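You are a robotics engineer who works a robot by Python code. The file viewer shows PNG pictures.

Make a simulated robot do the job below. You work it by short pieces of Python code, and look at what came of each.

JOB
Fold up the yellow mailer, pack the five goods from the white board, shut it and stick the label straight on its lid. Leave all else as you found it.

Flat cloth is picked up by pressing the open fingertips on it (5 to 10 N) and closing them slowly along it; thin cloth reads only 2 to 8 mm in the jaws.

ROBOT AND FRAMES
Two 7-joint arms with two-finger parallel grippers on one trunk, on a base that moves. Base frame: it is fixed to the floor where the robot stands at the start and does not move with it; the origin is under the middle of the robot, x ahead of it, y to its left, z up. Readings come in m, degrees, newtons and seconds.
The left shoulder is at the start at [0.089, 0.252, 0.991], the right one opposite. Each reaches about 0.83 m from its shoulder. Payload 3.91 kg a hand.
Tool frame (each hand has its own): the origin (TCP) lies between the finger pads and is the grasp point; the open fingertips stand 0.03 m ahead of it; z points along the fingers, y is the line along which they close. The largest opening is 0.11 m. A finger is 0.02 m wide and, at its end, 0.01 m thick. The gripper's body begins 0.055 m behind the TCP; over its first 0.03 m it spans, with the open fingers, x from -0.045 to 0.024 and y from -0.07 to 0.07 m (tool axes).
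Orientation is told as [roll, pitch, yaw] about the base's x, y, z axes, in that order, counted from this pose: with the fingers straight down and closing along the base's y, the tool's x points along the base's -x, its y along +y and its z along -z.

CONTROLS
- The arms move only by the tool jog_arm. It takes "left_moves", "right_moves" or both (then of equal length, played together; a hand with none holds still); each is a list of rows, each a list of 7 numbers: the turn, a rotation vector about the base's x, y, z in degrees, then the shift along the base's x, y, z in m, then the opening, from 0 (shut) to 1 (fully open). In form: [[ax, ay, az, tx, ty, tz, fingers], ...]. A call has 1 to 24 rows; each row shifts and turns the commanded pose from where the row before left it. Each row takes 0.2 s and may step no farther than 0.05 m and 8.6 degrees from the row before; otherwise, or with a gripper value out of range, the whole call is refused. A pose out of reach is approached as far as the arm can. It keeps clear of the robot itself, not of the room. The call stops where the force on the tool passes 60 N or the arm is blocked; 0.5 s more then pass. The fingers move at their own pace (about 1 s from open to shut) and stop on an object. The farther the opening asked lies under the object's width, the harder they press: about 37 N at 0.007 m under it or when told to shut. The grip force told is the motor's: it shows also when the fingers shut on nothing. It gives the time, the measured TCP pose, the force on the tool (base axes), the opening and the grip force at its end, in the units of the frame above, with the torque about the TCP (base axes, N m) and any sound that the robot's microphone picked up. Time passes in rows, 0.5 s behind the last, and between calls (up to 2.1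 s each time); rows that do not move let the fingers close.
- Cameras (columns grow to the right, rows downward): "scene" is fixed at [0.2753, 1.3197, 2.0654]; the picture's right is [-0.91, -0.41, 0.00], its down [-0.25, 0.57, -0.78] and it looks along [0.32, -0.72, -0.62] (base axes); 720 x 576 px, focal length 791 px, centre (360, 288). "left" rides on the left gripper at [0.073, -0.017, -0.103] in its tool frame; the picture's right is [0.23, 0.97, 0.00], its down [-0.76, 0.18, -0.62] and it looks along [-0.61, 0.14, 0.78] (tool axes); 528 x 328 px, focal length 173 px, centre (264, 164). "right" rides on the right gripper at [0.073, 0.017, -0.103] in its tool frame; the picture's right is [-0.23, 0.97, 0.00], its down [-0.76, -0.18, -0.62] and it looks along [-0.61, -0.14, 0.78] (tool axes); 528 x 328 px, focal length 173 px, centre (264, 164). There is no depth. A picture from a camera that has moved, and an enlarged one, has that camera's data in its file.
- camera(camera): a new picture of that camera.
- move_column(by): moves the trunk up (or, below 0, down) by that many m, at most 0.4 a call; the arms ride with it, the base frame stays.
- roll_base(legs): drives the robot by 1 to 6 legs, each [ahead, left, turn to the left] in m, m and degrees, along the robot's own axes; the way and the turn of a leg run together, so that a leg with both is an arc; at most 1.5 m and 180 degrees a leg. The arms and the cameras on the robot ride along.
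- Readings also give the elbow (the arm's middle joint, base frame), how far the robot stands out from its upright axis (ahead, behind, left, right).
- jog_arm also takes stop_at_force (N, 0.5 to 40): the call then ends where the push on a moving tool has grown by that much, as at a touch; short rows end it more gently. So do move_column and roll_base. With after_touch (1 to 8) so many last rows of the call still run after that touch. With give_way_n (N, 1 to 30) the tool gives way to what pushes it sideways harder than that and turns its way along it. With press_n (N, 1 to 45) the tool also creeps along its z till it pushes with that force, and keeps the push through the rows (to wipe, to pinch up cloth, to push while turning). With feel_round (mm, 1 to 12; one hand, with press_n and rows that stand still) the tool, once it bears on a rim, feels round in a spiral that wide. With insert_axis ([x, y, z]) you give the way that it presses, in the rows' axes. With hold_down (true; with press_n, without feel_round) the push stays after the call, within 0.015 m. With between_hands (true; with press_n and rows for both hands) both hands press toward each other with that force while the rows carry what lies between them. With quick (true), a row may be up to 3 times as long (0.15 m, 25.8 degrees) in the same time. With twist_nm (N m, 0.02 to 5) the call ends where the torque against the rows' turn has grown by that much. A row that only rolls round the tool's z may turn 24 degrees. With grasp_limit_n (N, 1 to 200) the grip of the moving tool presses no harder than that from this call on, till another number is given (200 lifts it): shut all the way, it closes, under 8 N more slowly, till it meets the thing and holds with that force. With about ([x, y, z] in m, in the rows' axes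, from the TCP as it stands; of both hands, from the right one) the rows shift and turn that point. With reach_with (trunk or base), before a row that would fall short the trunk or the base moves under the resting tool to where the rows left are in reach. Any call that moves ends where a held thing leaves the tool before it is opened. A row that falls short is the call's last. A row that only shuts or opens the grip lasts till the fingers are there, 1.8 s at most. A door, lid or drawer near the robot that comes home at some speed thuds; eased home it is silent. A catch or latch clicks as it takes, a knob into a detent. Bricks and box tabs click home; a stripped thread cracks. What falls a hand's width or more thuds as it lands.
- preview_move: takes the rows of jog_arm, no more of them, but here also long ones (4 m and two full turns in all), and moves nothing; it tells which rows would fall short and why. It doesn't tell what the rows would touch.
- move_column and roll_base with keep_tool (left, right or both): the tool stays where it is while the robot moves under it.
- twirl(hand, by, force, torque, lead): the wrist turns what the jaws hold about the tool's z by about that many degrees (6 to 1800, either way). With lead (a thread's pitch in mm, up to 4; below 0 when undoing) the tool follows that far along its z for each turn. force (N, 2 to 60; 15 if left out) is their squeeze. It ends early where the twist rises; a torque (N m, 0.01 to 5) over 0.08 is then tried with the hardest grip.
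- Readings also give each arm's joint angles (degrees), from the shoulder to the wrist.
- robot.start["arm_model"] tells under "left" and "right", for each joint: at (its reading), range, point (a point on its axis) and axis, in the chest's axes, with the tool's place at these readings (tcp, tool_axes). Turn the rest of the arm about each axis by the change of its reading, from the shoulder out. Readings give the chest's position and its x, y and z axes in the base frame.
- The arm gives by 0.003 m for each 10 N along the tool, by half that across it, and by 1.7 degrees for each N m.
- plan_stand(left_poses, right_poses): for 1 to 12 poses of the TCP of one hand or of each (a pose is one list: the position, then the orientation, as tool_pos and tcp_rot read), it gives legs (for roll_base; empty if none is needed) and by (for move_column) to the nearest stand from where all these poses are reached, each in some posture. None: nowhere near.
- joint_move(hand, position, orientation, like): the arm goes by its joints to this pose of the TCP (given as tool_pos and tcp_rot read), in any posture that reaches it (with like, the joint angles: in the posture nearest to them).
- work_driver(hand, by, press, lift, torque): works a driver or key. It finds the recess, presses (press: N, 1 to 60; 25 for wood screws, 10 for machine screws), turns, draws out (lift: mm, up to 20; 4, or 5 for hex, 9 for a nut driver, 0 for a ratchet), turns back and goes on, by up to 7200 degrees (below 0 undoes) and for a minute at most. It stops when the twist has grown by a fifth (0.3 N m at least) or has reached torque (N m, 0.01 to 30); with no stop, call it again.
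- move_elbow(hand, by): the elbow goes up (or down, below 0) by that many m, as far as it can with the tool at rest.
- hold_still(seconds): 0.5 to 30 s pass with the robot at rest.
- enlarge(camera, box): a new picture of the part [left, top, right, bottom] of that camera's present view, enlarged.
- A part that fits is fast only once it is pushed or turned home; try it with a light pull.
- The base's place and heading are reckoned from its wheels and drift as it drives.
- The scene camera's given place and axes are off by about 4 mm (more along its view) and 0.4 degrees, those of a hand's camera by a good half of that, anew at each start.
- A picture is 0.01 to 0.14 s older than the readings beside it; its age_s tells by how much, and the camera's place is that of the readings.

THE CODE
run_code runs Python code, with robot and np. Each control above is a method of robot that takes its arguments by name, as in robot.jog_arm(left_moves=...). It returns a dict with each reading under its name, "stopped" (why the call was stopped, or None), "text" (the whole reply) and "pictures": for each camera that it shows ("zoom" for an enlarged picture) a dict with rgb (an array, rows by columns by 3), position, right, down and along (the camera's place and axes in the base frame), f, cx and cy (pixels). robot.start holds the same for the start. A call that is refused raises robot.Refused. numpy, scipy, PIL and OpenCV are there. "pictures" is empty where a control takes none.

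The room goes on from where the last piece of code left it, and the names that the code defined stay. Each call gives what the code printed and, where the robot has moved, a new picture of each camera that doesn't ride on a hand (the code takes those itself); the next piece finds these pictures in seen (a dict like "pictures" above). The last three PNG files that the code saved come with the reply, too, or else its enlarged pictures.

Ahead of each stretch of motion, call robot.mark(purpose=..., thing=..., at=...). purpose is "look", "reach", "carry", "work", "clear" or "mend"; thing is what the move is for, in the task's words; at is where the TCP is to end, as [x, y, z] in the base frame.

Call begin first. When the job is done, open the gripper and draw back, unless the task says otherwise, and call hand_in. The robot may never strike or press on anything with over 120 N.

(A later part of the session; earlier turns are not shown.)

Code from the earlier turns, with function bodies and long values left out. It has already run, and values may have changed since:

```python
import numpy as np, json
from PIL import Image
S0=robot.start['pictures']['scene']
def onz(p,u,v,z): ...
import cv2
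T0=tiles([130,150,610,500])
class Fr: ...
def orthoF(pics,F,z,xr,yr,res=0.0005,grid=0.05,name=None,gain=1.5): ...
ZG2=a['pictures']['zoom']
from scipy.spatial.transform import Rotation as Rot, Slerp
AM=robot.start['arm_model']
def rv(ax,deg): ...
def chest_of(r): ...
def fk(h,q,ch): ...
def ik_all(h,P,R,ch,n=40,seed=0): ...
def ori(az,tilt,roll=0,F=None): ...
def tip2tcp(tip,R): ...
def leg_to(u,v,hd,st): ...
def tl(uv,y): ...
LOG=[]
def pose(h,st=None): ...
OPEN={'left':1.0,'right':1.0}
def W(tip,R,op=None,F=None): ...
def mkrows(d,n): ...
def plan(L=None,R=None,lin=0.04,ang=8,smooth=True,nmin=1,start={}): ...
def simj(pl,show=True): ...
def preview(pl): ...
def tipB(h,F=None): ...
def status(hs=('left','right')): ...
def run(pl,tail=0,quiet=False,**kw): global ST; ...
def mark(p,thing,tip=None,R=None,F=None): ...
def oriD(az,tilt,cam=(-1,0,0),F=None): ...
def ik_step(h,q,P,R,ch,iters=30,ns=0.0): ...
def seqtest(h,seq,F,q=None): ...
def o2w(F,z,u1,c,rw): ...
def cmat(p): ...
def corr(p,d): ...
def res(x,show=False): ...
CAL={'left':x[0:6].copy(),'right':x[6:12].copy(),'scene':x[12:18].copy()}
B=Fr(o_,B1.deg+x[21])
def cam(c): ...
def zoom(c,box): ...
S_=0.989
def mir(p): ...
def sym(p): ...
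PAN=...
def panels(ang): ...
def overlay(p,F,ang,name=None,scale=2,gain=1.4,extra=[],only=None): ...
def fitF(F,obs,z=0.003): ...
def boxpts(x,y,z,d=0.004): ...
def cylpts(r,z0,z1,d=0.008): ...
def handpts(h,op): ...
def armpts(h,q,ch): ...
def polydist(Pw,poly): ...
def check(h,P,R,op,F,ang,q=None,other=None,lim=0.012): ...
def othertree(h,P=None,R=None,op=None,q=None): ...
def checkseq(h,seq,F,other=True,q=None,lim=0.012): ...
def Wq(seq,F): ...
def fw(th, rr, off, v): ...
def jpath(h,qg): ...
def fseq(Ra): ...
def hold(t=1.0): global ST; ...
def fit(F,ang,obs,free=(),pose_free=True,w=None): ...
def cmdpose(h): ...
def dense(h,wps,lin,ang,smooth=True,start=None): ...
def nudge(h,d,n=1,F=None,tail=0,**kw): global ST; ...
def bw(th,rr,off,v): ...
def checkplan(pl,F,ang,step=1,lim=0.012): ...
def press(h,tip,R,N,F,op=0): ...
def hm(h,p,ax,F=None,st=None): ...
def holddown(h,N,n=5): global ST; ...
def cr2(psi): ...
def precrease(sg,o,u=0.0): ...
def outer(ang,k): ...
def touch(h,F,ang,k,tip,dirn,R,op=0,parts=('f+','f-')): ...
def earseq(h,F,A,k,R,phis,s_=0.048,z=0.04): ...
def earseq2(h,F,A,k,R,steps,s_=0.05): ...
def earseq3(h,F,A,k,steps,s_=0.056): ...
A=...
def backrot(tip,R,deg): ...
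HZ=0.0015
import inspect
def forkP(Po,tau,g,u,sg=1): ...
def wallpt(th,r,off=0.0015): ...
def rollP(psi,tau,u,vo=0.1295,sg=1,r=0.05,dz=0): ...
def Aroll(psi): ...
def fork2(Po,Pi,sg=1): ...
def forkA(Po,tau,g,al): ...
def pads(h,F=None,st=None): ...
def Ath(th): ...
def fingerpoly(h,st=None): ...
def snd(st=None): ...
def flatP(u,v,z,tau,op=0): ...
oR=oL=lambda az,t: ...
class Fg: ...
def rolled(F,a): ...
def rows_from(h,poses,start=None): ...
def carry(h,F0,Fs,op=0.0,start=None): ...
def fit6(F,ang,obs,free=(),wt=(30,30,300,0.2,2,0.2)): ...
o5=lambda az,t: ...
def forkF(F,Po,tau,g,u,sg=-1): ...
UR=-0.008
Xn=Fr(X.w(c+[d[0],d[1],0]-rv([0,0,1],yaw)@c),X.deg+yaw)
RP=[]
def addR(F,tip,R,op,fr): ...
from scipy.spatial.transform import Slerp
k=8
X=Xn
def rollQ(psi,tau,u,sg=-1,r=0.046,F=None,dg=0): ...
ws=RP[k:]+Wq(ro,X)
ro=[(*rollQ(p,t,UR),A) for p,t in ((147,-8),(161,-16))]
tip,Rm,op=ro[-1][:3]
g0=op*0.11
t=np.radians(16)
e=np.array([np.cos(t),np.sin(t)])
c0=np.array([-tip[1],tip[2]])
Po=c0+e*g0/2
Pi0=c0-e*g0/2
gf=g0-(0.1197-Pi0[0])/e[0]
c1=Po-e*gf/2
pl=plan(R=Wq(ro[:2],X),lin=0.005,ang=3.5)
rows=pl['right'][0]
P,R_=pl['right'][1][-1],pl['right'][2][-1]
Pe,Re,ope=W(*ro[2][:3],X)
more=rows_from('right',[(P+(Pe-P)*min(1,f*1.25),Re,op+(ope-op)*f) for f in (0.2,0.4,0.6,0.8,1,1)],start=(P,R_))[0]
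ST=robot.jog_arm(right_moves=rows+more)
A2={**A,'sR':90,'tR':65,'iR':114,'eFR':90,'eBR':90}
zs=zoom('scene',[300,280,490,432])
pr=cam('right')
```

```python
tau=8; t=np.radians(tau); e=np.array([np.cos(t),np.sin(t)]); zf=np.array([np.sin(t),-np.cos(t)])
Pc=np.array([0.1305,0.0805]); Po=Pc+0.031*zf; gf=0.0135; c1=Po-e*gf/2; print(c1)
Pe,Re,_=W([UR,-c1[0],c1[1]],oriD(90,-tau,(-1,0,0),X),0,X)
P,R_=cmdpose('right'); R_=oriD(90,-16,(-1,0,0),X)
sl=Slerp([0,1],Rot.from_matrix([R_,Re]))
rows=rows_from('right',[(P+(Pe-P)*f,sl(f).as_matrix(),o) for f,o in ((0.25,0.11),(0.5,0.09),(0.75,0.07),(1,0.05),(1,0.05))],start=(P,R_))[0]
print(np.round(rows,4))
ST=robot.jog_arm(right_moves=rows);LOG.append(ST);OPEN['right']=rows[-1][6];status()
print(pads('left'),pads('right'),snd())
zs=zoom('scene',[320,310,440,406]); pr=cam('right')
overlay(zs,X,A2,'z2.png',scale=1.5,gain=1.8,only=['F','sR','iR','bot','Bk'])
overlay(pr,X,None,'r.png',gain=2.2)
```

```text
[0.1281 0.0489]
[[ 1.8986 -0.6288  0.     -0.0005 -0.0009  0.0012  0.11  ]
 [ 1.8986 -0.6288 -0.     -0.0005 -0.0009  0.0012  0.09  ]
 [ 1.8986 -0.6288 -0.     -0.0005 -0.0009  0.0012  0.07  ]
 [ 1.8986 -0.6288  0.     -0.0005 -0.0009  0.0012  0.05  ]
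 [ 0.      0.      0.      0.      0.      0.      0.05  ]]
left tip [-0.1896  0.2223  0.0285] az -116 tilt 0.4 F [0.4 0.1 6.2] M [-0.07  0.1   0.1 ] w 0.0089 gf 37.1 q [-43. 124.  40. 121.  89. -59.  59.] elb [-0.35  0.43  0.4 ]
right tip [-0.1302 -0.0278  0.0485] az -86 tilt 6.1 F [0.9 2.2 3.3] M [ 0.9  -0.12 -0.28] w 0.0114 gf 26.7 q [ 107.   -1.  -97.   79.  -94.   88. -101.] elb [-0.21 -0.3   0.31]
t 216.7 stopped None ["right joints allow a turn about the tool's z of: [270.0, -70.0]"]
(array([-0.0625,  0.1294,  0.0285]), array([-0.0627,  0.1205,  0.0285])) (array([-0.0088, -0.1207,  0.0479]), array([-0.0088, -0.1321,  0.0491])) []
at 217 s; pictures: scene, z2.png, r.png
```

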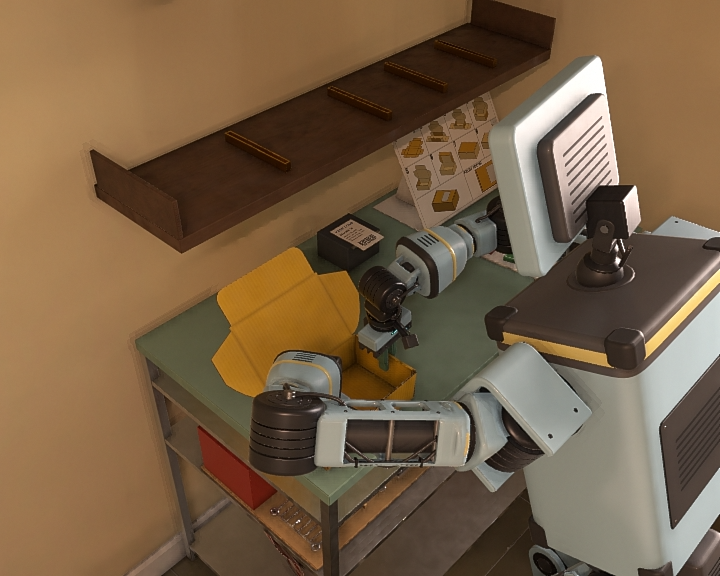

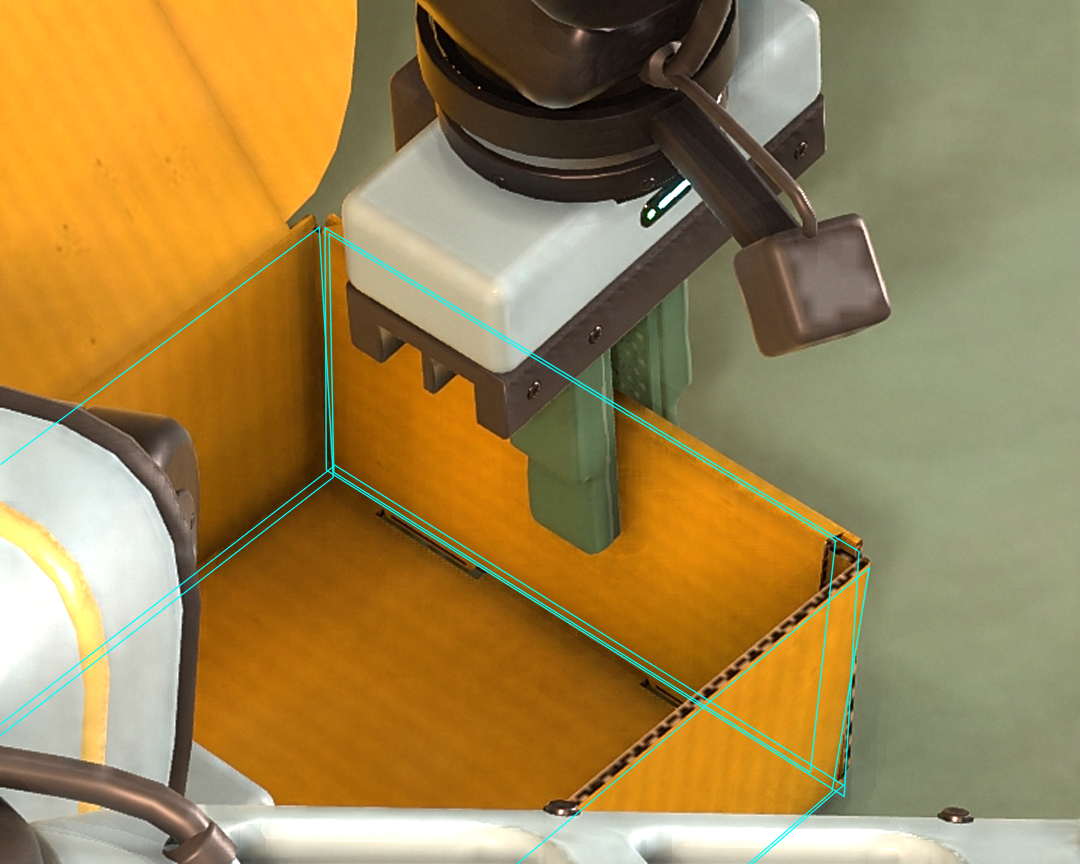

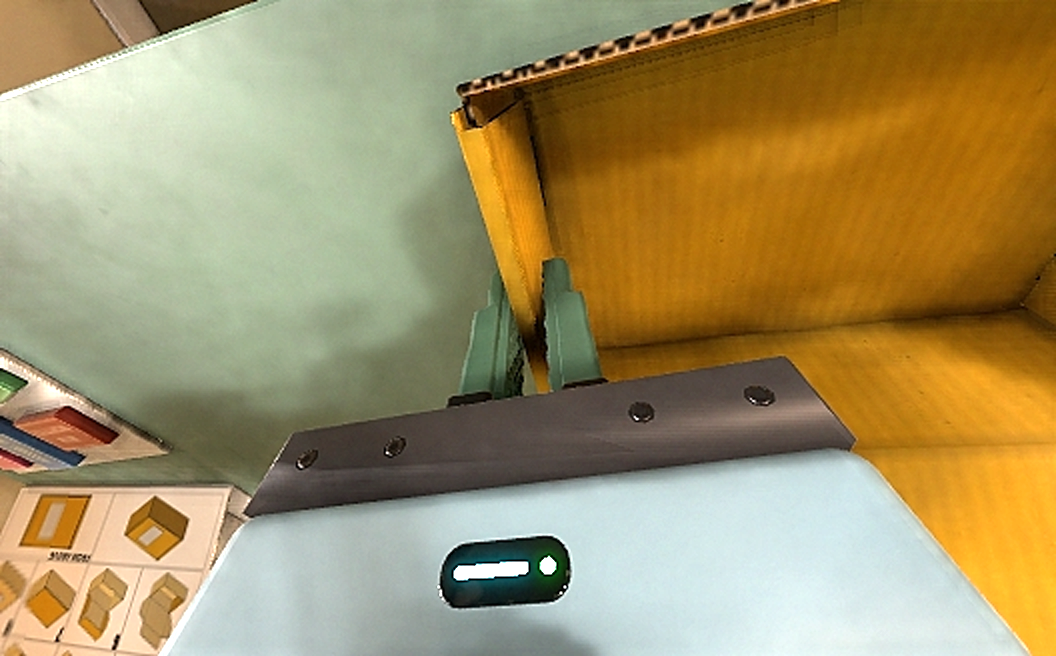

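```python
tipc=tipB('right',X)
sq=[([tipc[0],-0.1258,0.024],oriD(90,-3.5,(-1,0,0),X),0,A)]
pl=plan(R=Wq(sq,X),lin=0.005,ang=3)
for r in pl['right'][0]: r[6]=0.0
print(len(pl['right'][0]))
mark('work','tabs of the right wall into their slots',sq[-1][0],sq[-1][1],X)
run(pl,tail=1,grasp_limit_n=8)
print(pads('left'),pads('right'),snd())
A.update(sR=90,tR=90,iR=90,eFR=90,eBR=90)
zs=zoom('scene',[320,310,440,406]); pr=cam('right')
overlay(zs,X,None,'z2.png',scale=1.5,gain=1.8)
overlay(pr,X,A,'r.png',gain=2.2)
```

```text
5
left tip [-0.1897  0.2226  0.0285] az -123 tilt 0.4 F [ 1.2 -0.1  5.4] M [0.06 0.15 0.18] w 0.009 gf 37.5 q [-43. 124.  40. 121.  89. -59.  60.] elb [-0.35  0.44  0.4 ]
right tip [-0.1292 -0.0287  0.0304] az -91 tilt 4.7 F [ 0.8 -1.  13.6] M [ 0.27 -0.05 -0.02] w 0.0126 gf 7.5 q [ 105.   -1.  -98.   78.  -95.   86. -102.] elb [-0.21 -0.3   0.3 ]
t 218.5 stopped None ["right joints allow a turn about the tool's z of: [290.0, -70.0]", 'heard: click, click']
(array([-0.0626,  0.1298,  0.0285]), array([-0.0627,  0.1208,  0.0285])) (array([-0.0079, -0.121 ,  0.0299]), array([-0.0079, -0.1336,  0.0309])) ['heard: click, click']
at 219 s; pictures: scene, z2.png, r.png
```

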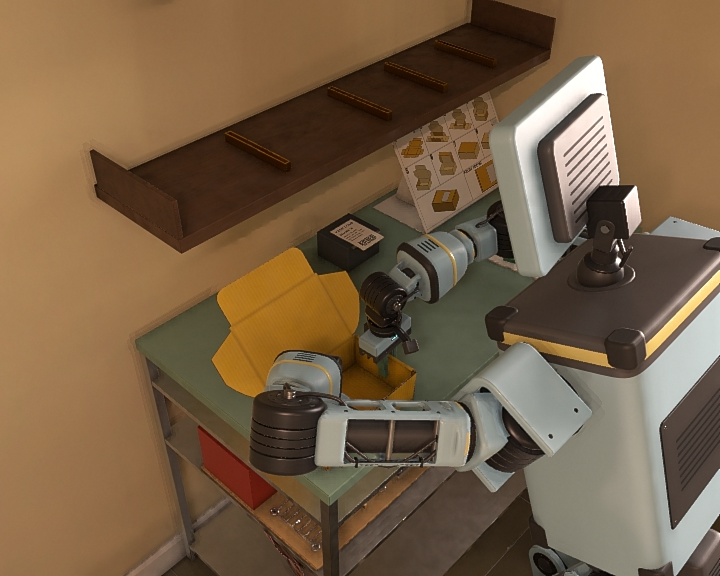

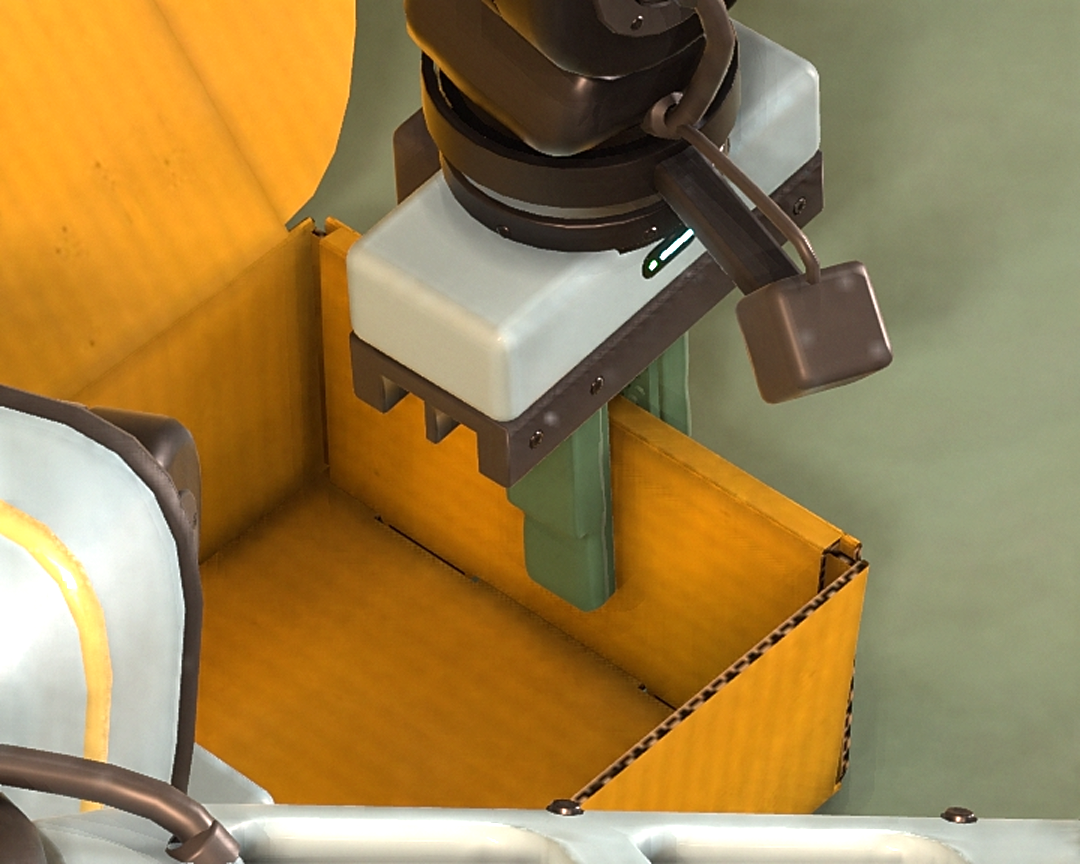

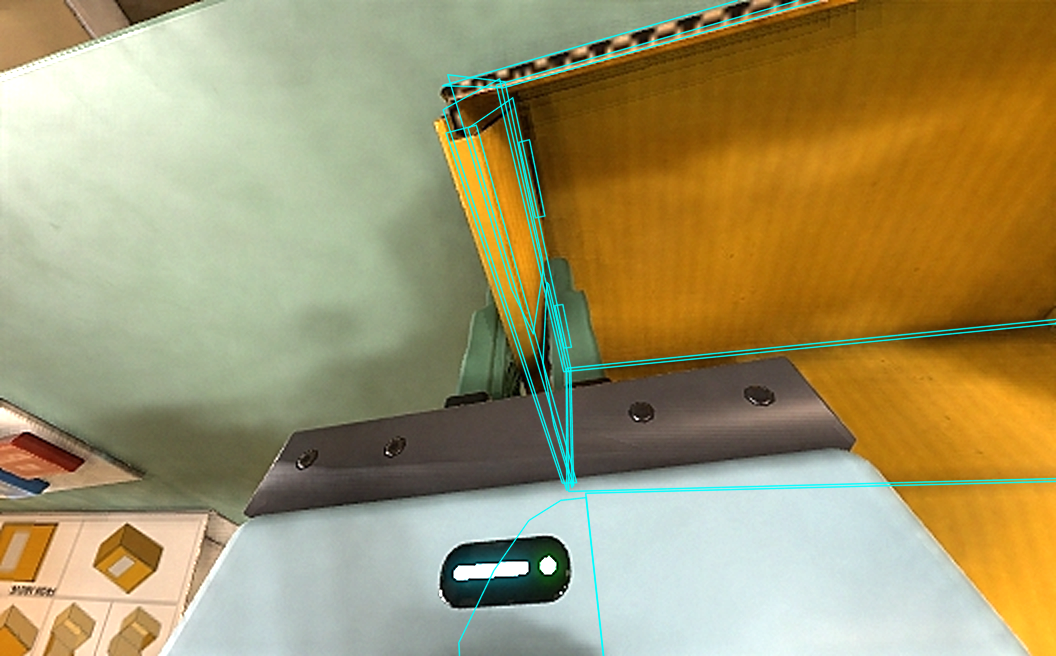

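```python
ZL=zoom('scene',[305,200,395,272]); overlay(ZL,X,None,'zl.png',scale=1.5,gain=1.3)
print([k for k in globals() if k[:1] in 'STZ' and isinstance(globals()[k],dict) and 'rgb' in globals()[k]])
for k in ('S0','T0'):
    v=globals()[k]; print(k,v['rgb'].shape,v['f'],v['cx'],v['cy'])
overlay(T0,X,None,'t0.png',scale=1.8,gain=1.2)
ZC=zoom('scene',[385,85,505,240]); overlay(ZC,X,None,'zc.png',scale=1.8,gain=1.3)
```

```text
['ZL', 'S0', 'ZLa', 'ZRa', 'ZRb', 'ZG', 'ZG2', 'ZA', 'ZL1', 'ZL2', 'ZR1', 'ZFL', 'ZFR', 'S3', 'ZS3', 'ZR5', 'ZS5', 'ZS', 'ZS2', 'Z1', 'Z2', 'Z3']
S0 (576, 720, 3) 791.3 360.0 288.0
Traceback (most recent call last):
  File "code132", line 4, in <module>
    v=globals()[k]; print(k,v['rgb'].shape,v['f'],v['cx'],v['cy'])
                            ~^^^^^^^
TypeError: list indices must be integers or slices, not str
at 219 s; pictures: zl.png
```

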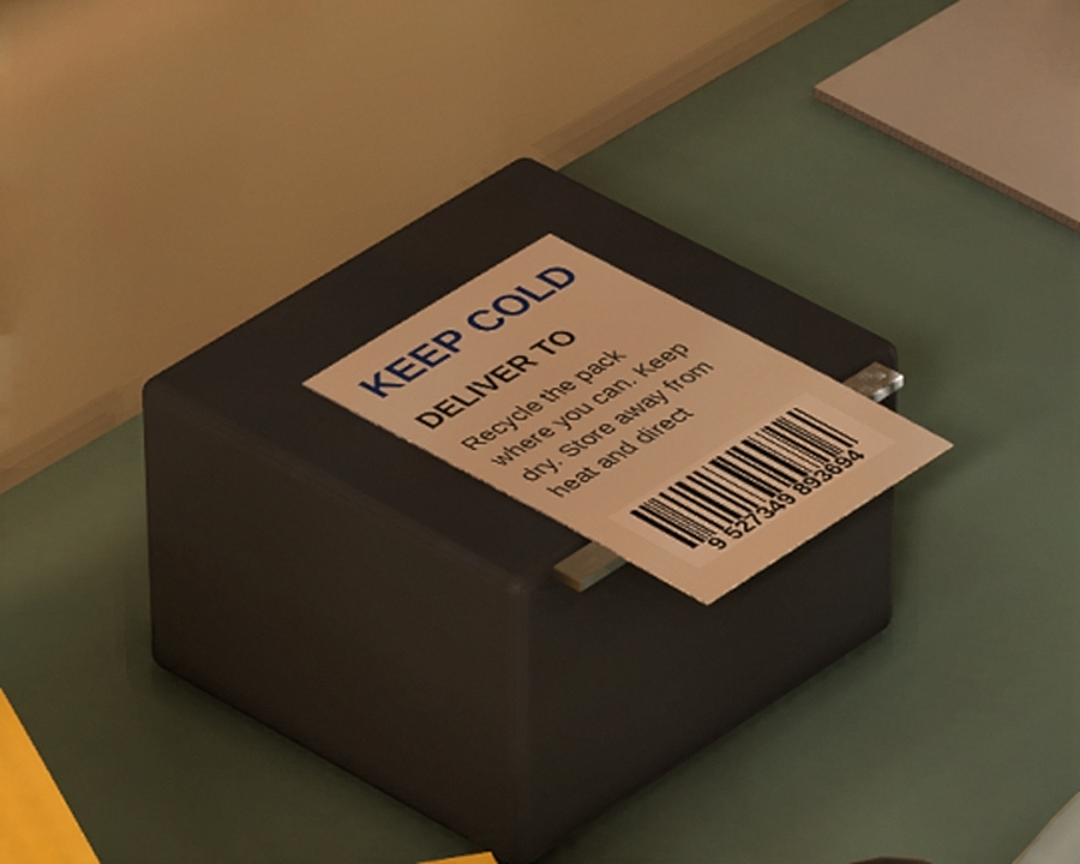

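```python
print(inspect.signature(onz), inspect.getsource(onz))
def bz(p,px,z,s=1.5): return B.l(onz(p,px[0]/s,px[1]/s,0.859+z)).round(4)
print('base',[bz(ZL,q,0).tolist() for q in ((153,663),(890,626))])
for z in (0.07,0.075,0.08):
    print(z,'top',[bz(ZL,q,z).tolist() for q in ((143,385),(895,348),(525,156),(520,585))],'\n label',[bz(ZL,q,z).tolist() for q in ((302,383),(550,234),(954,445),(707,605))])
for k in ('ZG','ZG2'):
    v=globals()[k]; print(k,v['rgb'].shape,v['f'],v['position']); Image.fromarray(cv2.resize(v['rgb'],None,fx=1.6,fy=1.6,interpolation=cv2.INTER_CUBIC)).save(k+'.png')
ZC=zoom('scene',[385,85,505,240]); overlay(ZC,X,None,'zc.png',scale=1.8,gain=1.3)
```

```text
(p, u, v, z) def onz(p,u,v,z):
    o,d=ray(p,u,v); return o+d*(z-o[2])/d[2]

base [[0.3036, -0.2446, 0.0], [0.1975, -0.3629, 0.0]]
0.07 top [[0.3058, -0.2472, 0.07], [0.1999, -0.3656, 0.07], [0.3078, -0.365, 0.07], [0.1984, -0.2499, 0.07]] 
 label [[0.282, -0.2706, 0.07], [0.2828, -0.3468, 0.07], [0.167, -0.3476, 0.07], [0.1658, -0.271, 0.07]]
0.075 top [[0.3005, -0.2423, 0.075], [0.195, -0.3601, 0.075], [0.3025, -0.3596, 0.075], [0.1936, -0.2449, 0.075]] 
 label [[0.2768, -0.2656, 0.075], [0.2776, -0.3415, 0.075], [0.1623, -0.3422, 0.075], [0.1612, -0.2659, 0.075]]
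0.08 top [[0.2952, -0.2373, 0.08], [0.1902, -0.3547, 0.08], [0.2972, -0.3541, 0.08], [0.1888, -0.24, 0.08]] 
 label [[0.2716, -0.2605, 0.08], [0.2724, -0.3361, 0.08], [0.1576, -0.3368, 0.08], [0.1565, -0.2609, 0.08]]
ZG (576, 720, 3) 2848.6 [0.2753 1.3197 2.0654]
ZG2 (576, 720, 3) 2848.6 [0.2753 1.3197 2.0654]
at 219 s; pictures: ZG.png, ZG2.png, zc.png
```

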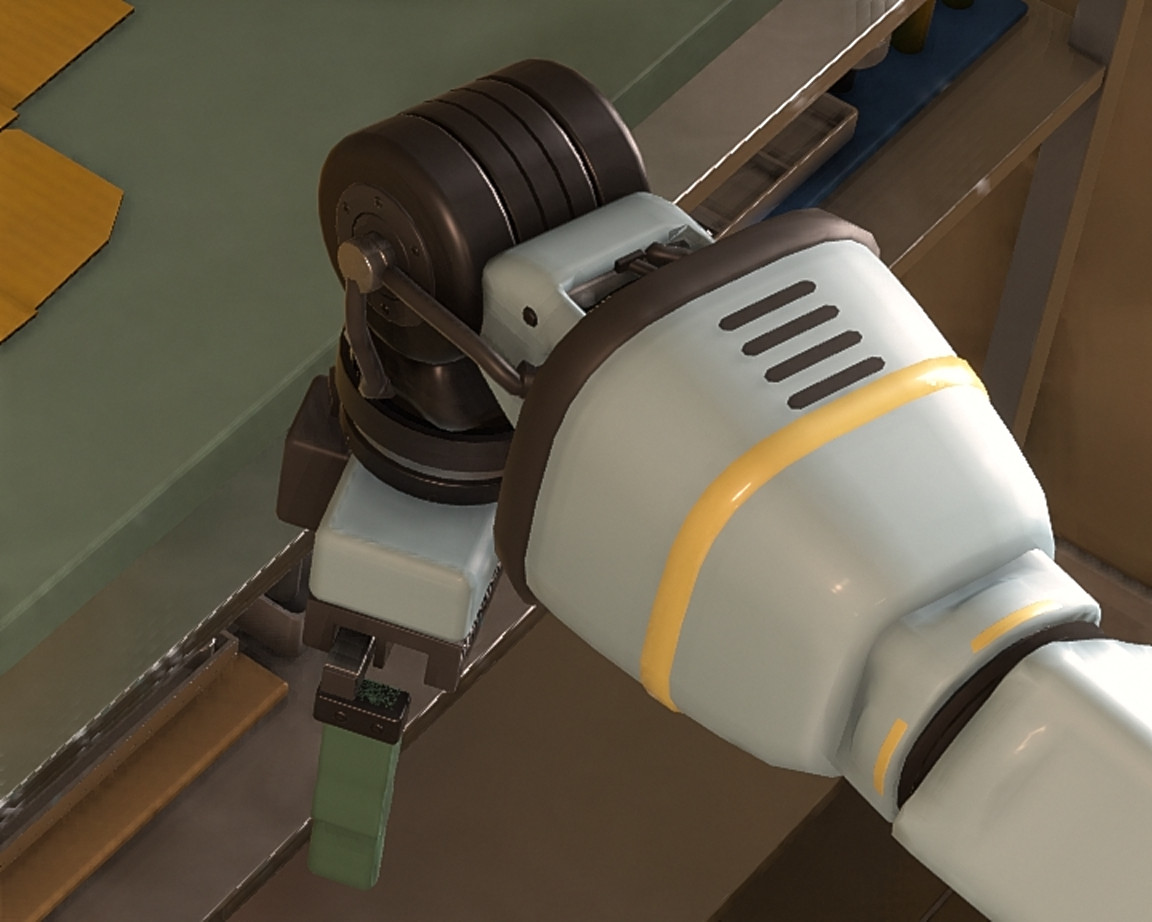

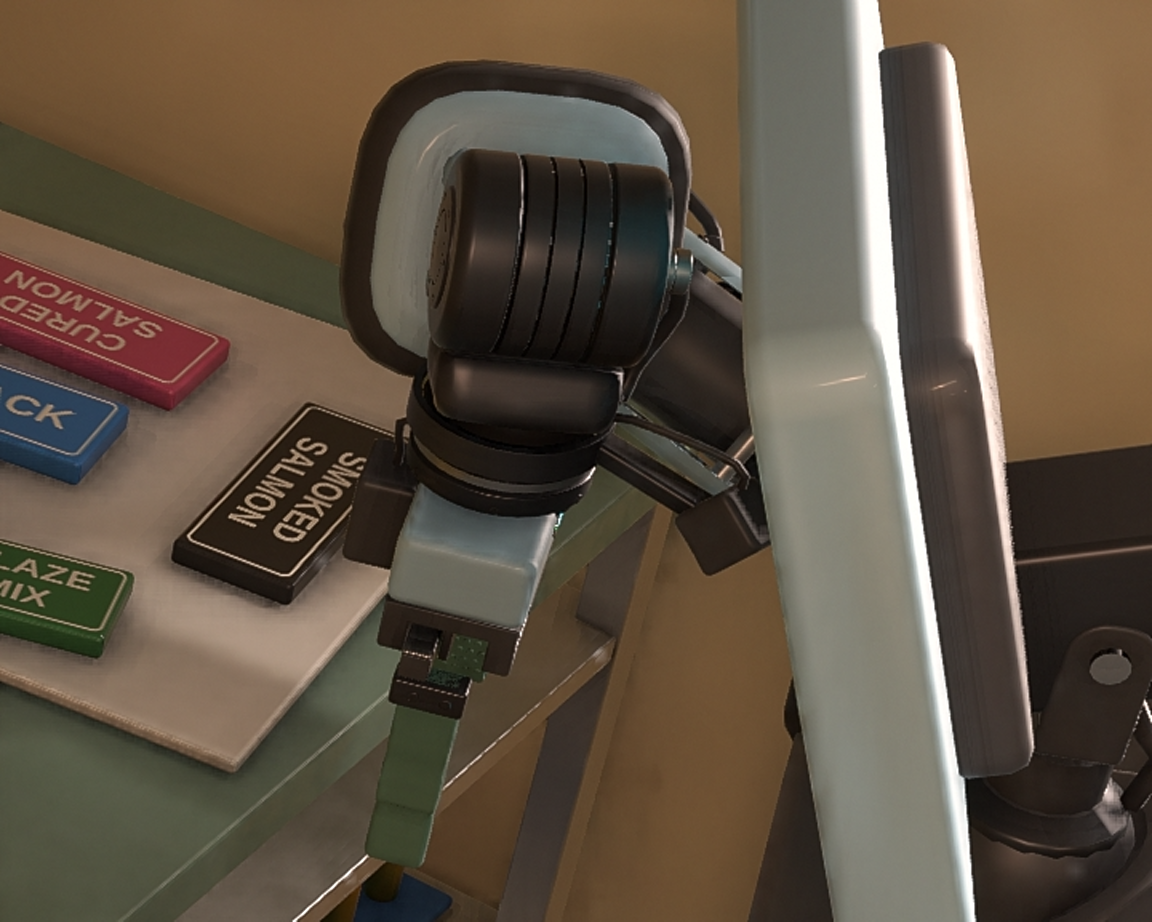

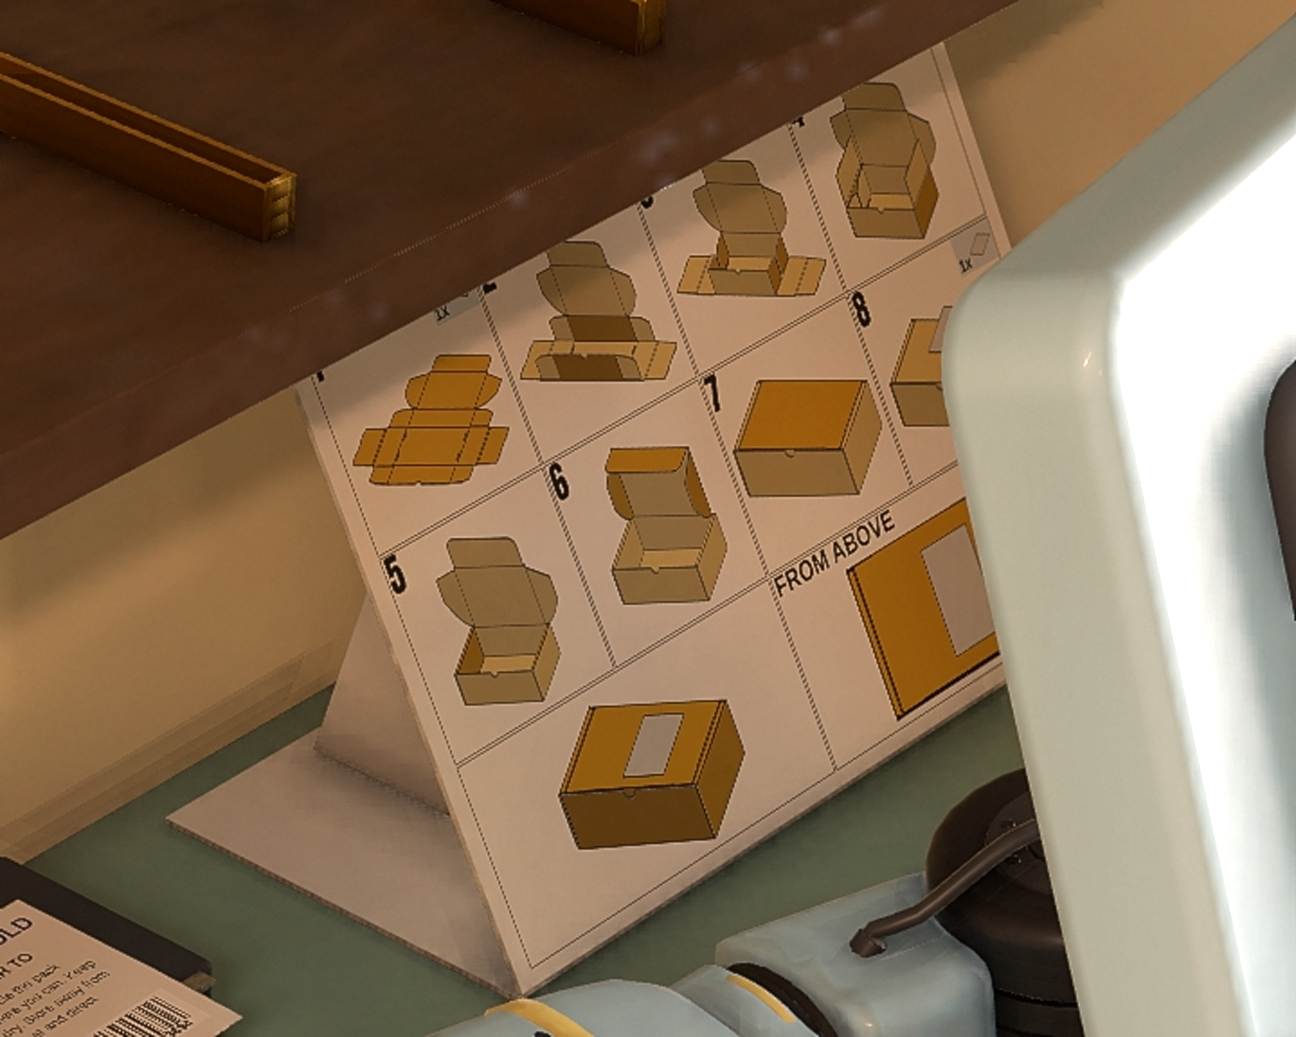

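```python
S0c=corr(S0,CAL['scene']); ZG2c=corr(ZG2,CAL['scene'])
Image.fromarray(cv2.resize(S0['rgb'][170:330,430:620],None,fx=6,fy=6,interpolation=cv2.INTER_CUBIC)).save('s0.png')
orthoF([S0c],B,0.02,(-0.26,0.14),(-0.92,-0.48),0.0005,name='g.png')
s=1.6
for nm,top,bot in (('black',(173,540),(173,561)),('black2',(291,581),(288,604)),('green',(104,636),(101,657)),('blue',(80,463),(77,484)),('pink',(172,391),(170,410))):
    pb=bz(ZG2c,bot,0.006,s)
    zs_=np.linspace(0.006,0.04,100); d=[np.linalg.norm(bz(ZG2c,top,z,s)[:2]-pb[:2]) for z in zs_]; print(nm,pb,zs_[int(np.argmin(d))].round(4),min(d).round(4))
print('board corner',bz(ZG2c,(234,772),0,s),bz(ZG2c,(234,763),0.006,s))
```

```text
black [-0.129 -0.657  0.006] 0.0173 0.0017
black2 [-0.1836 -0.6642  0.006 ] 0.0184 0.0007
green [-0.145  -0.5751  0.006 ] 0.0173 0.0003
blue [-0.0644 -0.678   0.006 ] 0.0177 0.0003
pink [-0.0624 -0.7583  0.006 ] 0.0166 0.0006
board corner [-0.2269 -0.5529  0.    ] [-0.227 -0.551  0.006]
at 219 s; pictures: s0.png, g.png
```

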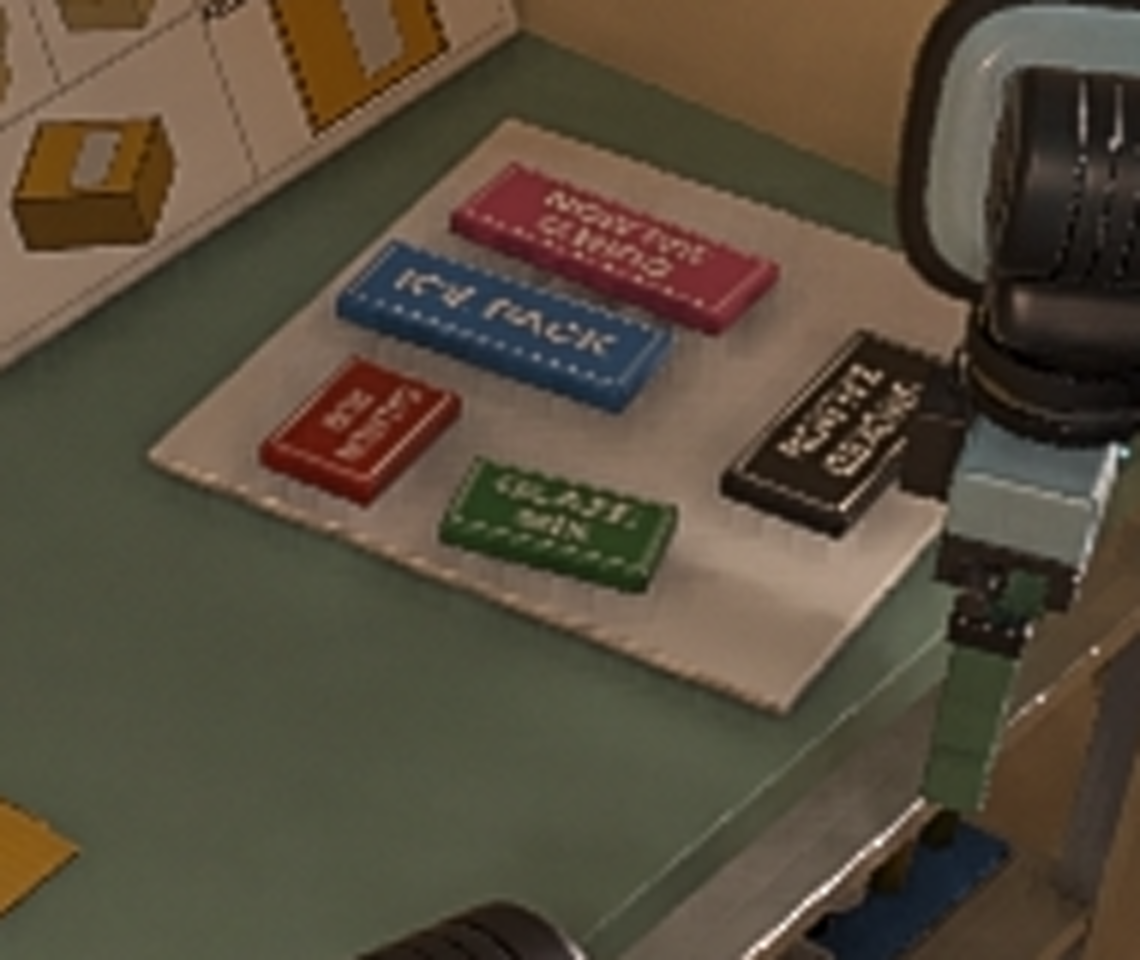

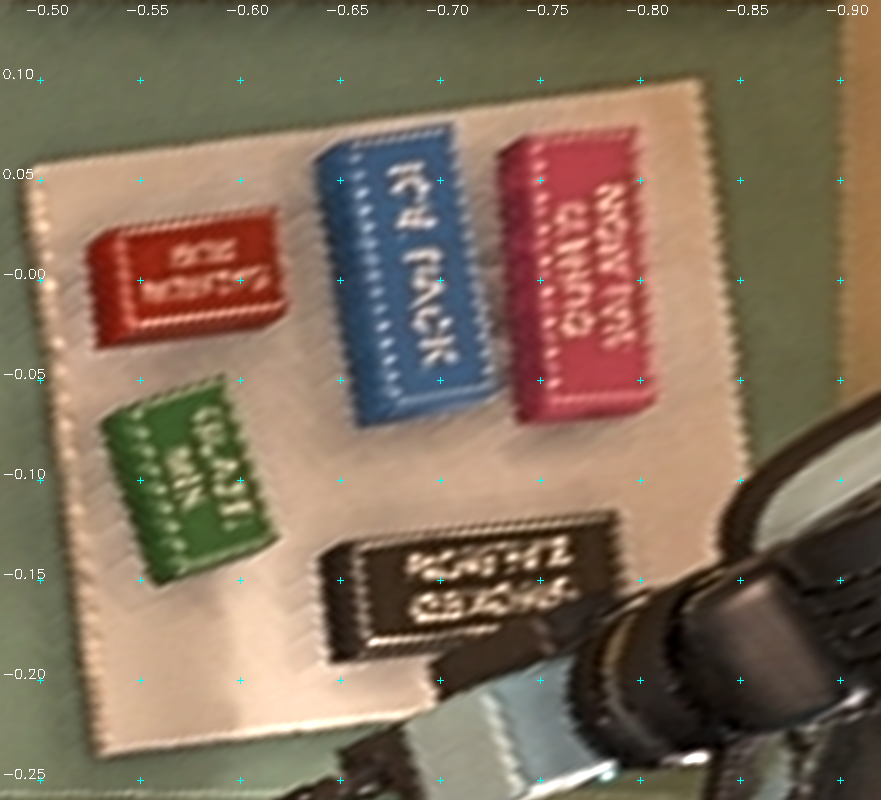

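```python
def pframes(ang):
    T={}
    for k,(par,hg,poly) in PAN.items():
        if par is None: T[k]=(np.eye(3),np.zeros(3))
        else:
            Rp,tp=T[par];p=np.array([hg[0][0]*S_,hg[0][1]*S_,HZ]);Rk=rv([hg[1][0],hg[1][1],0],ang.get(k,0)+1e-9)
            T[k]=(Rp@Rk,tp+Rp@(p-Rk@p))
    return T
def flapgrip(F,ang,sg,beta=55,ag=0.102,dg=0.042,op=0.0):
    k='dL' if sg>0 else 'dR';Rk,tk=pframes(ang)[k];b=np.radians(beta)
    a=np.array([1.,0,0]);e=np.array([0,sg,0.]);z=-(a*np.sin(b)+e*np.cos(b));x=-a*np.cos(b)+e*np.sin(b)
    tip=Rk@np.array([0.158+ag,sg*(0.117+dg),HZ])+tk
    return list(tip),F.R@Rk@np.stack([x,np.cross(z,x),z],1),op,ang
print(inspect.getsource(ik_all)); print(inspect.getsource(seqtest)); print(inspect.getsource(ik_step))
A.update(Bk=87,F=85,tuck=0,dL=0,dR=0)
def lidA(lam,phi=0,kap=0): return {**A,'lid':lam+3,'dL':phi,'dR':phi,'tuck':kap}
for ub,off in ((-0.125,0.08),):
    F=Fr(B.w([ub,-0.08+off,0]),B.deg)
    for h,sg in (('left',1),('right',-1)):
        sq=[flapgrip(F,lidA(l,p),sg) for l,p in ((-5,0),(-5,30),(-5,60),(-5,97),(15,97),(32,97),(48,97))]
        P,Rm,_=W(sq[0][0],sq[0][1],0,F)
        qs=ik_all(h,P,Rm,chest_of(ST))
        print(h,len(qs))
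        for q in qs[:6]:
            print('start',np.round(q)); checkseq(h,sq,F,other=None,q=np.array(q,float),lim=0.0)
```

```text
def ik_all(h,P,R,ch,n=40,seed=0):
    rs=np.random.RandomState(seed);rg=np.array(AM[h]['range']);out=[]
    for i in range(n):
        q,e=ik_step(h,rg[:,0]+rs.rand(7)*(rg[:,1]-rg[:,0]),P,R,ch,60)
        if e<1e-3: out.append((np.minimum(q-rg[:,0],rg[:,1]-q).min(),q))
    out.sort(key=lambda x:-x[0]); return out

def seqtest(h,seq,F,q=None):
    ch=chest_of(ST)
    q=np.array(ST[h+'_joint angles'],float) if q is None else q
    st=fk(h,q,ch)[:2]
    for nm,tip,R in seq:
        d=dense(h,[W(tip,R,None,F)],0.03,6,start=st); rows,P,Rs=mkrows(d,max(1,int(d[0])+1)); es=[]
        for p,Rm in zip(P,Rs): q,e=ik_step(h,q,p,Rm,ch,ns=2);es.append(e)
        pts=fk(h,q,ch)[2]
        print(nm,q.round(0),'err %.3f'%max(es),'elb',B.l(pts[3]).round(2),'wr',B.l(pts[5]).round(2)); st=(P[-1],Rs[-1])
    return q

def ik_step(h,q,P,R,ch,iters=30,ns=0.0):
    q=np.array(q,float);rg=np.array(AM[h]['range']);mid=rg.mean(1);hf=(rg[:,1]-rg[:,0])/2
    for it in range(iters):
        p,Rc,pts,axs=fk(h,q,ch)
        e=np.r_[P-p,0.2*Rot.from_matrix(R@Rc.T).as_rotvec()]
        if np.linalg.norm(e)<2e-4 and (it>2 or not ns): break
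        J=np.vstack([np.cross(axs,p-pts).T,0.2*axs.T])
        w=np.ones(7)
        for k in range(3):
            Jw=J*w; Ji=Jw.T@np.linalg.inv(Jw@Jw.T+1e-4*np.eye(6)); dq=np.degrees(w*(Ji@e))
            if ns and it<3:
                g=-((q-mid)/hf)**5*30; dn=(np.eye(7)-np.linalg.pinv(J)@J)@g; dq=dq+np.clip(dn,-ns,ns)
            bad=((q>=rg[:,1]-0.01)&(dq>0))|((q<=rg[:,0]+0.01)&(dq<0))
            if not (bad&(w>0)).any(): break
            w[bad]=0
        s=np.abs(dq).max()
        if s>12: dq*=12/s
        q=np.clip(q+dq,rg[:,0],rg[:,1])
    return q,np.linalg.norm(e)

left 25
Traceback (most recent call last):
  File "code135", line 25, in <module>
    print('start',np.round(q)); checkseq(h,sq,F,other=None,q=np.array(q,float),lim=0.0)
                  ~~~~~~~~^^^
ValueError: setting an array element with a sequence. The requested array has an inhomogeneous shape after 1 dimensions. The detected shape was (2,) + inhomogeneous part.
at 219 s; pictures: none, as the robot has not moved
```

```python
def track(h,sq,F,q,ch=None):
    ch=ch or chest_of(ST); st=fk(h,q,ch)[:2]; rg=np.array(AM[h]['range']); out=[];em=0;mm=999
    for s in sq:
        d=dense(h,[W(s[0],s[1],None,F)],0.03,8,start=st); rows,P,Rs=mkrows(d,max(1,int(d[0])+1))
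        for p,Rm in zip(P,Rs):
            q,e=ik_step(h,q,p,Rm,ch,ns=1.5);em=max(em,e);mm=min(mm,np.minimum(q-rg[:,0],rg[:,1]-q).min())
        st=(P[-1],Rs[-1]);out.append(q.copy())
    return em,mm,out
def survey(h,sq,F,ch=None,n=24):
    ch=ch or chest_of(ST); P,Rm,_=W(sq[0][0],sq[0][1],0,F); res=[]
    for m,q in ik_all(h,P,Rm,ch,n=n): em,mm,out=track(h,sq[1:],F,q,ch); res.append((em,mm,q,out))
    for sgn in (1,-1):
        r=sorted([x for x in res if np.sign(x[2][5])==sgn and x[2][1]>-20 and abs(x[2][2])<130],key=lambda x:(round(x[0],3),-x[1]))
        for em,mm,q,out in r[:1]: print('  ',h,'err %.3f margin %.0f'%(em,mm),q.round(0),'->',out[len(out)//2-1].round(0),'->',out[-1].round(0),'elb',B.l(fk(h,out[-1],ch)[2][3]).round(2))
print(ST['left_joint angles'],ST['right_joint angles'])
for ub,off in ((-0.125,0.08),(-0.09,0.08),(-0.06,0.08)):
    F=Fr(B.w([ub,-0.08+off,0]),B.deg); print(ub,off)
    for h,sg in (('left',1),('right',-1)):
        survey(h,[flapgrip(F,lidA(l,p),sg) for l,p in ((-5,0),(-5,30),(-5,60),(-5,97),(15,97),(32,97),(48,97))],F)
```

```text
[-42.8, 123.6, 40.0, 121.4, 89.3, -59.3, 59.5] [104.7, -0.6, -97.9, 78.3, -94.7, 85.8, -102.1]
-0.125 0.08
   left err 0.093 margin 0 [-46. 135.  54.  77. -33.  69. 105.] -> [-25. 147.  44. 121.  81. -56.  92.] -> [ -66.  147.   37.  143.  -17. -115.  134.] elb [-0.25  0.33  0.33]
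   left err 0.011 margin 0 [-47. 134.  57.  77. 145. -70. -73.] -> [-35. 140.  57. 121.  76. -67.  90.] -> [ -66.  147.   37.  143.  -17. -115.  134.] elb [-0.25  0.33  0.33]
   right err 0.092 margin 0 [ 130.   29. -118.   79.  -35.   58.  122.] -> [ 158.   -1. -136.  106.  100.  -46.  100.] -> [ 125.  -15. -139.  124.   32. -115.  163.] elb [-0.23 -0.23  0.39]
   right err 0.000 margin 0 [113.  32. -89.  79. 120. -70. -46.] -> [120.  17. -94. 106.  69. -90.  96.] -> [ 125.  -15. -139.  124.   32. -115.  163.] elb [-0.23 -0.23  0.39]
-0.09 0.08
   left err 0.111 margin 0 [-51. 140.  59.  65. -33.  74. 103.] -> [-14. 147.  12. 118. -10.  -0. 172.] -> [ -66.  147.   40.  136.  -15. -108.  134.] elb [-0.25  0.33  0.33]
   left err 0.000 margin 4 [  90.   35.  -41.   65.   93. -104.  -60.] -> [112.  43. -84. 113.  64. -89.  76.] -> [ 67.  49. -88. 136. -34. -91.  97.] elb [-0.37  0.4   0.17]
   right err 0.106 margin 0 [ 128.   23. -119.   67.  -31.   63.  116.] -> [ 157.   -3. -139.   98.  105.  -43.   92.] -> [  92.   13. -111.  120.  -15. -115.  111.] elb [-0.23 -0.38  0.22]
   right err 0.000 margin 2 [  82.    3.  -15.   68.   57. -115.  -52.] -> [118.  16. -91.  98.  67. -90.  89.] -> [  88.   14. -107.  120.  -19. -113.  106.] elb [-0.24 -0.39  0.2 ]
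-0.06 0.08
   left err 0.112 margin 0 [-62. 144.  78.  52. -45.  83. 105.] -> [-18. 147.  15. 111. -12.   3. 172.] -> [ -66.  145.   43.  132.  -14. -102.  132.] elb [-0.25  0.34  0.33]
   left err 0.000 margin 9 [  95.   30.  -43.   52.   90. -104.  -67.] -> [111.  41. -83. 106.  64. -88.  72.] -> [ 68.  48. -85. 132. -31. -87.  96.] elb [-0.36  0.4   0.17]
   right err 0.102 margin 0 [ 126.   18. -120.   55.  -28.   68.  111.] -> [ 152.   -3. -138.   91.  106.  -46.   87.] -> [  95.   13. -111.  116.  -12. -110.  114.] elb [-0.23 -0.38  0.24]
   right err 0.000 margin 8 [ 99.  17. -56.  55.  94. -92. -53.] -> [116.  14. -90.  91.  66. -88.  84.] -> [  83.   16. -100.  116.  -22. -106.  101.] elb [-0.26 -0.4   0.18]
at 219 s; pictures: none, as the robot has not moved
```

```python
def flip(s): return (s[0],s[1]@rv([0,0,1],180),s[2],s[3])
for ub,off in ((-0.09,0.09),):
    F=Fr(B.w([ub,-0.08+off,0]),B.deg); print(ub,off)
    for lend in (34,48):
        survey('right',[flip(flapgrip(F,lidA(l,p),-1)) for l,p in ((-5,0),(-5,30),(-5,60),(-5,97),(15,97),(25,97),(lend,97))],F,n=40)
print(B.l(X.o),X.deg-B.deg, B.l(np.r_[ST['robot x, y, heading'][:2],0]))
```

```text
-0.09 0.09
   right err 0.000 margin 13 [ 131.   21. -125.   67.  -25.   61.  -66.] -> [ 124.   13.  -98.   97. -108.   84.   92.] -> [ 123.    3. -122.  122. -151.  102.  137.] elb [-0.22 -0.33  0.39]
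   right err 0.091 margin 0 [ 92.  18. -47.  67.  88. -95. 134.] -> [  58.  -23.  -16.  107.  -24. -115.  172.] -> [ 12. -23. -27. 131. -24. -57. 172.] elb [-0.56 -0.19  0.03]
   right err 0.000 margin 2 [ 131.   21. -125.   67.  -25.   61.  -66.] -> [ 124.   13.  -98.   97. -108.   84.   92.] -> [ 119.   -7. -134.  119. -160.  113.  149.] elb [-0.22 -0.28  0.36]
   right err 0.091 margin 0 [ 92.  18. -47.  67.  88. -95. 134.] -> [  58.  -23.  -16.  107.  -24. -115.  172.] -> [  0. -23. -25. 125. -20. -26. 172.] elb [-0.62 -0.19  0.04]
[-0.1242  0.0988  0.    ] 1.2984963355759653 [-0.587  -0.0839 -0.859 ]
at 219 s; pictures: none, as the robot has not moved
```

```python
tL_=tipB('left',X); tR_=tipB('right',X)
Xa=Fr(X.w([0.001,-0.001,0]),X.deg)
Xb=Fr(B.w([-0.09,0.012,0]),B.deg)
uR=tR_[0]-0.001
gR=lambda F,dz=0: W([uR,-0.1245,0.030+dz],oriD(0,0,(-1,0,0),F),0.0,F)
def lerpF(F0,F1,f): return Fr(np.array(F0.o)+(np.array(F1.o)-np.array(F0.o))*f,F0.deg+(F1.deg-F0.deg)*f)
RP=[gR(Xa)]*6+[gR(lerpF(Xa,Xb,f),0.0015) for f in (0.1,0.3,0.55,0.8,0.95,1)]
P0,R0=cmdpose('right'); sl=Slerp([0,1],Rot.from_matrix([R0,RP[0][1]]))
RP[0]=((P0+RP[0][0])/2,sl(0.5).as_matrix(),0.0)
LPp=[W([tL_[0]+du,tL_[1]+dv,z],oL(-90,t),0.22,X) for du,dv,z,t in ((0,0,0.028,0),(0,0,0.028,0),(0.001,0,0.04,0),(0.002,0,0.07,0),(0.002,0.001,0.1,1),(0.002,0.006,0.122,4),(0.002,0.012,0.13,6))]
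LPp+=[LPp[-1]]*5
pl={'left':rows_from('left',LPp),'right':rows_from('right',RP)}
preview(pl)
robot.mark(purpose='carry',thing='mailer, nearer to the goods',at=[float(v) for v in RP[-1][0]])
run(pl,grasp_limit_n=200); X=Xb
print(pads('right'),snd())
ps=cam('scene'); overlay(ps,X,A,'ov.png',gain=1.2)
pl_=cam('left'); overlay(pl_,X,None,'l.png',gain=1.8)
```

```text
every row is in reach
left tip [-0.1893  0.2349  0.1303] az -86 tilt 5.9 F [ 0.4 -0.7  0.4] M [ 0.03 -0.02  0.01] w 0.0239 gf 0.1 q [-30. 114.  45. 122. 103. -71.  49.] elb [-0.41  0.46  0.42]
right tip [-0.0983 -0.1127  0.031 ] az -146 tilt 0.4 F [-1.3  0.1  3.3] M [ 0.14 -0.01  0.03] w 0.0087 gf 36.3 q [ 104.   15.  -97.   87.  -95.   82. -108.] elb [-0.21 -0.39  0.3 ]
t 221.2 stopped None ["left joints allow a turn about the tool's z of: [220.0, -140.0]", "right joints allow a turn about the tool's z of: [280.0, -60.0]"]
(array([-0.0084, -0.1204,  0.031 ]), array([-0.0083, -0.1291,  0.031 ])) []
at 221 s; pictures: scene, ov.png, l.png
```

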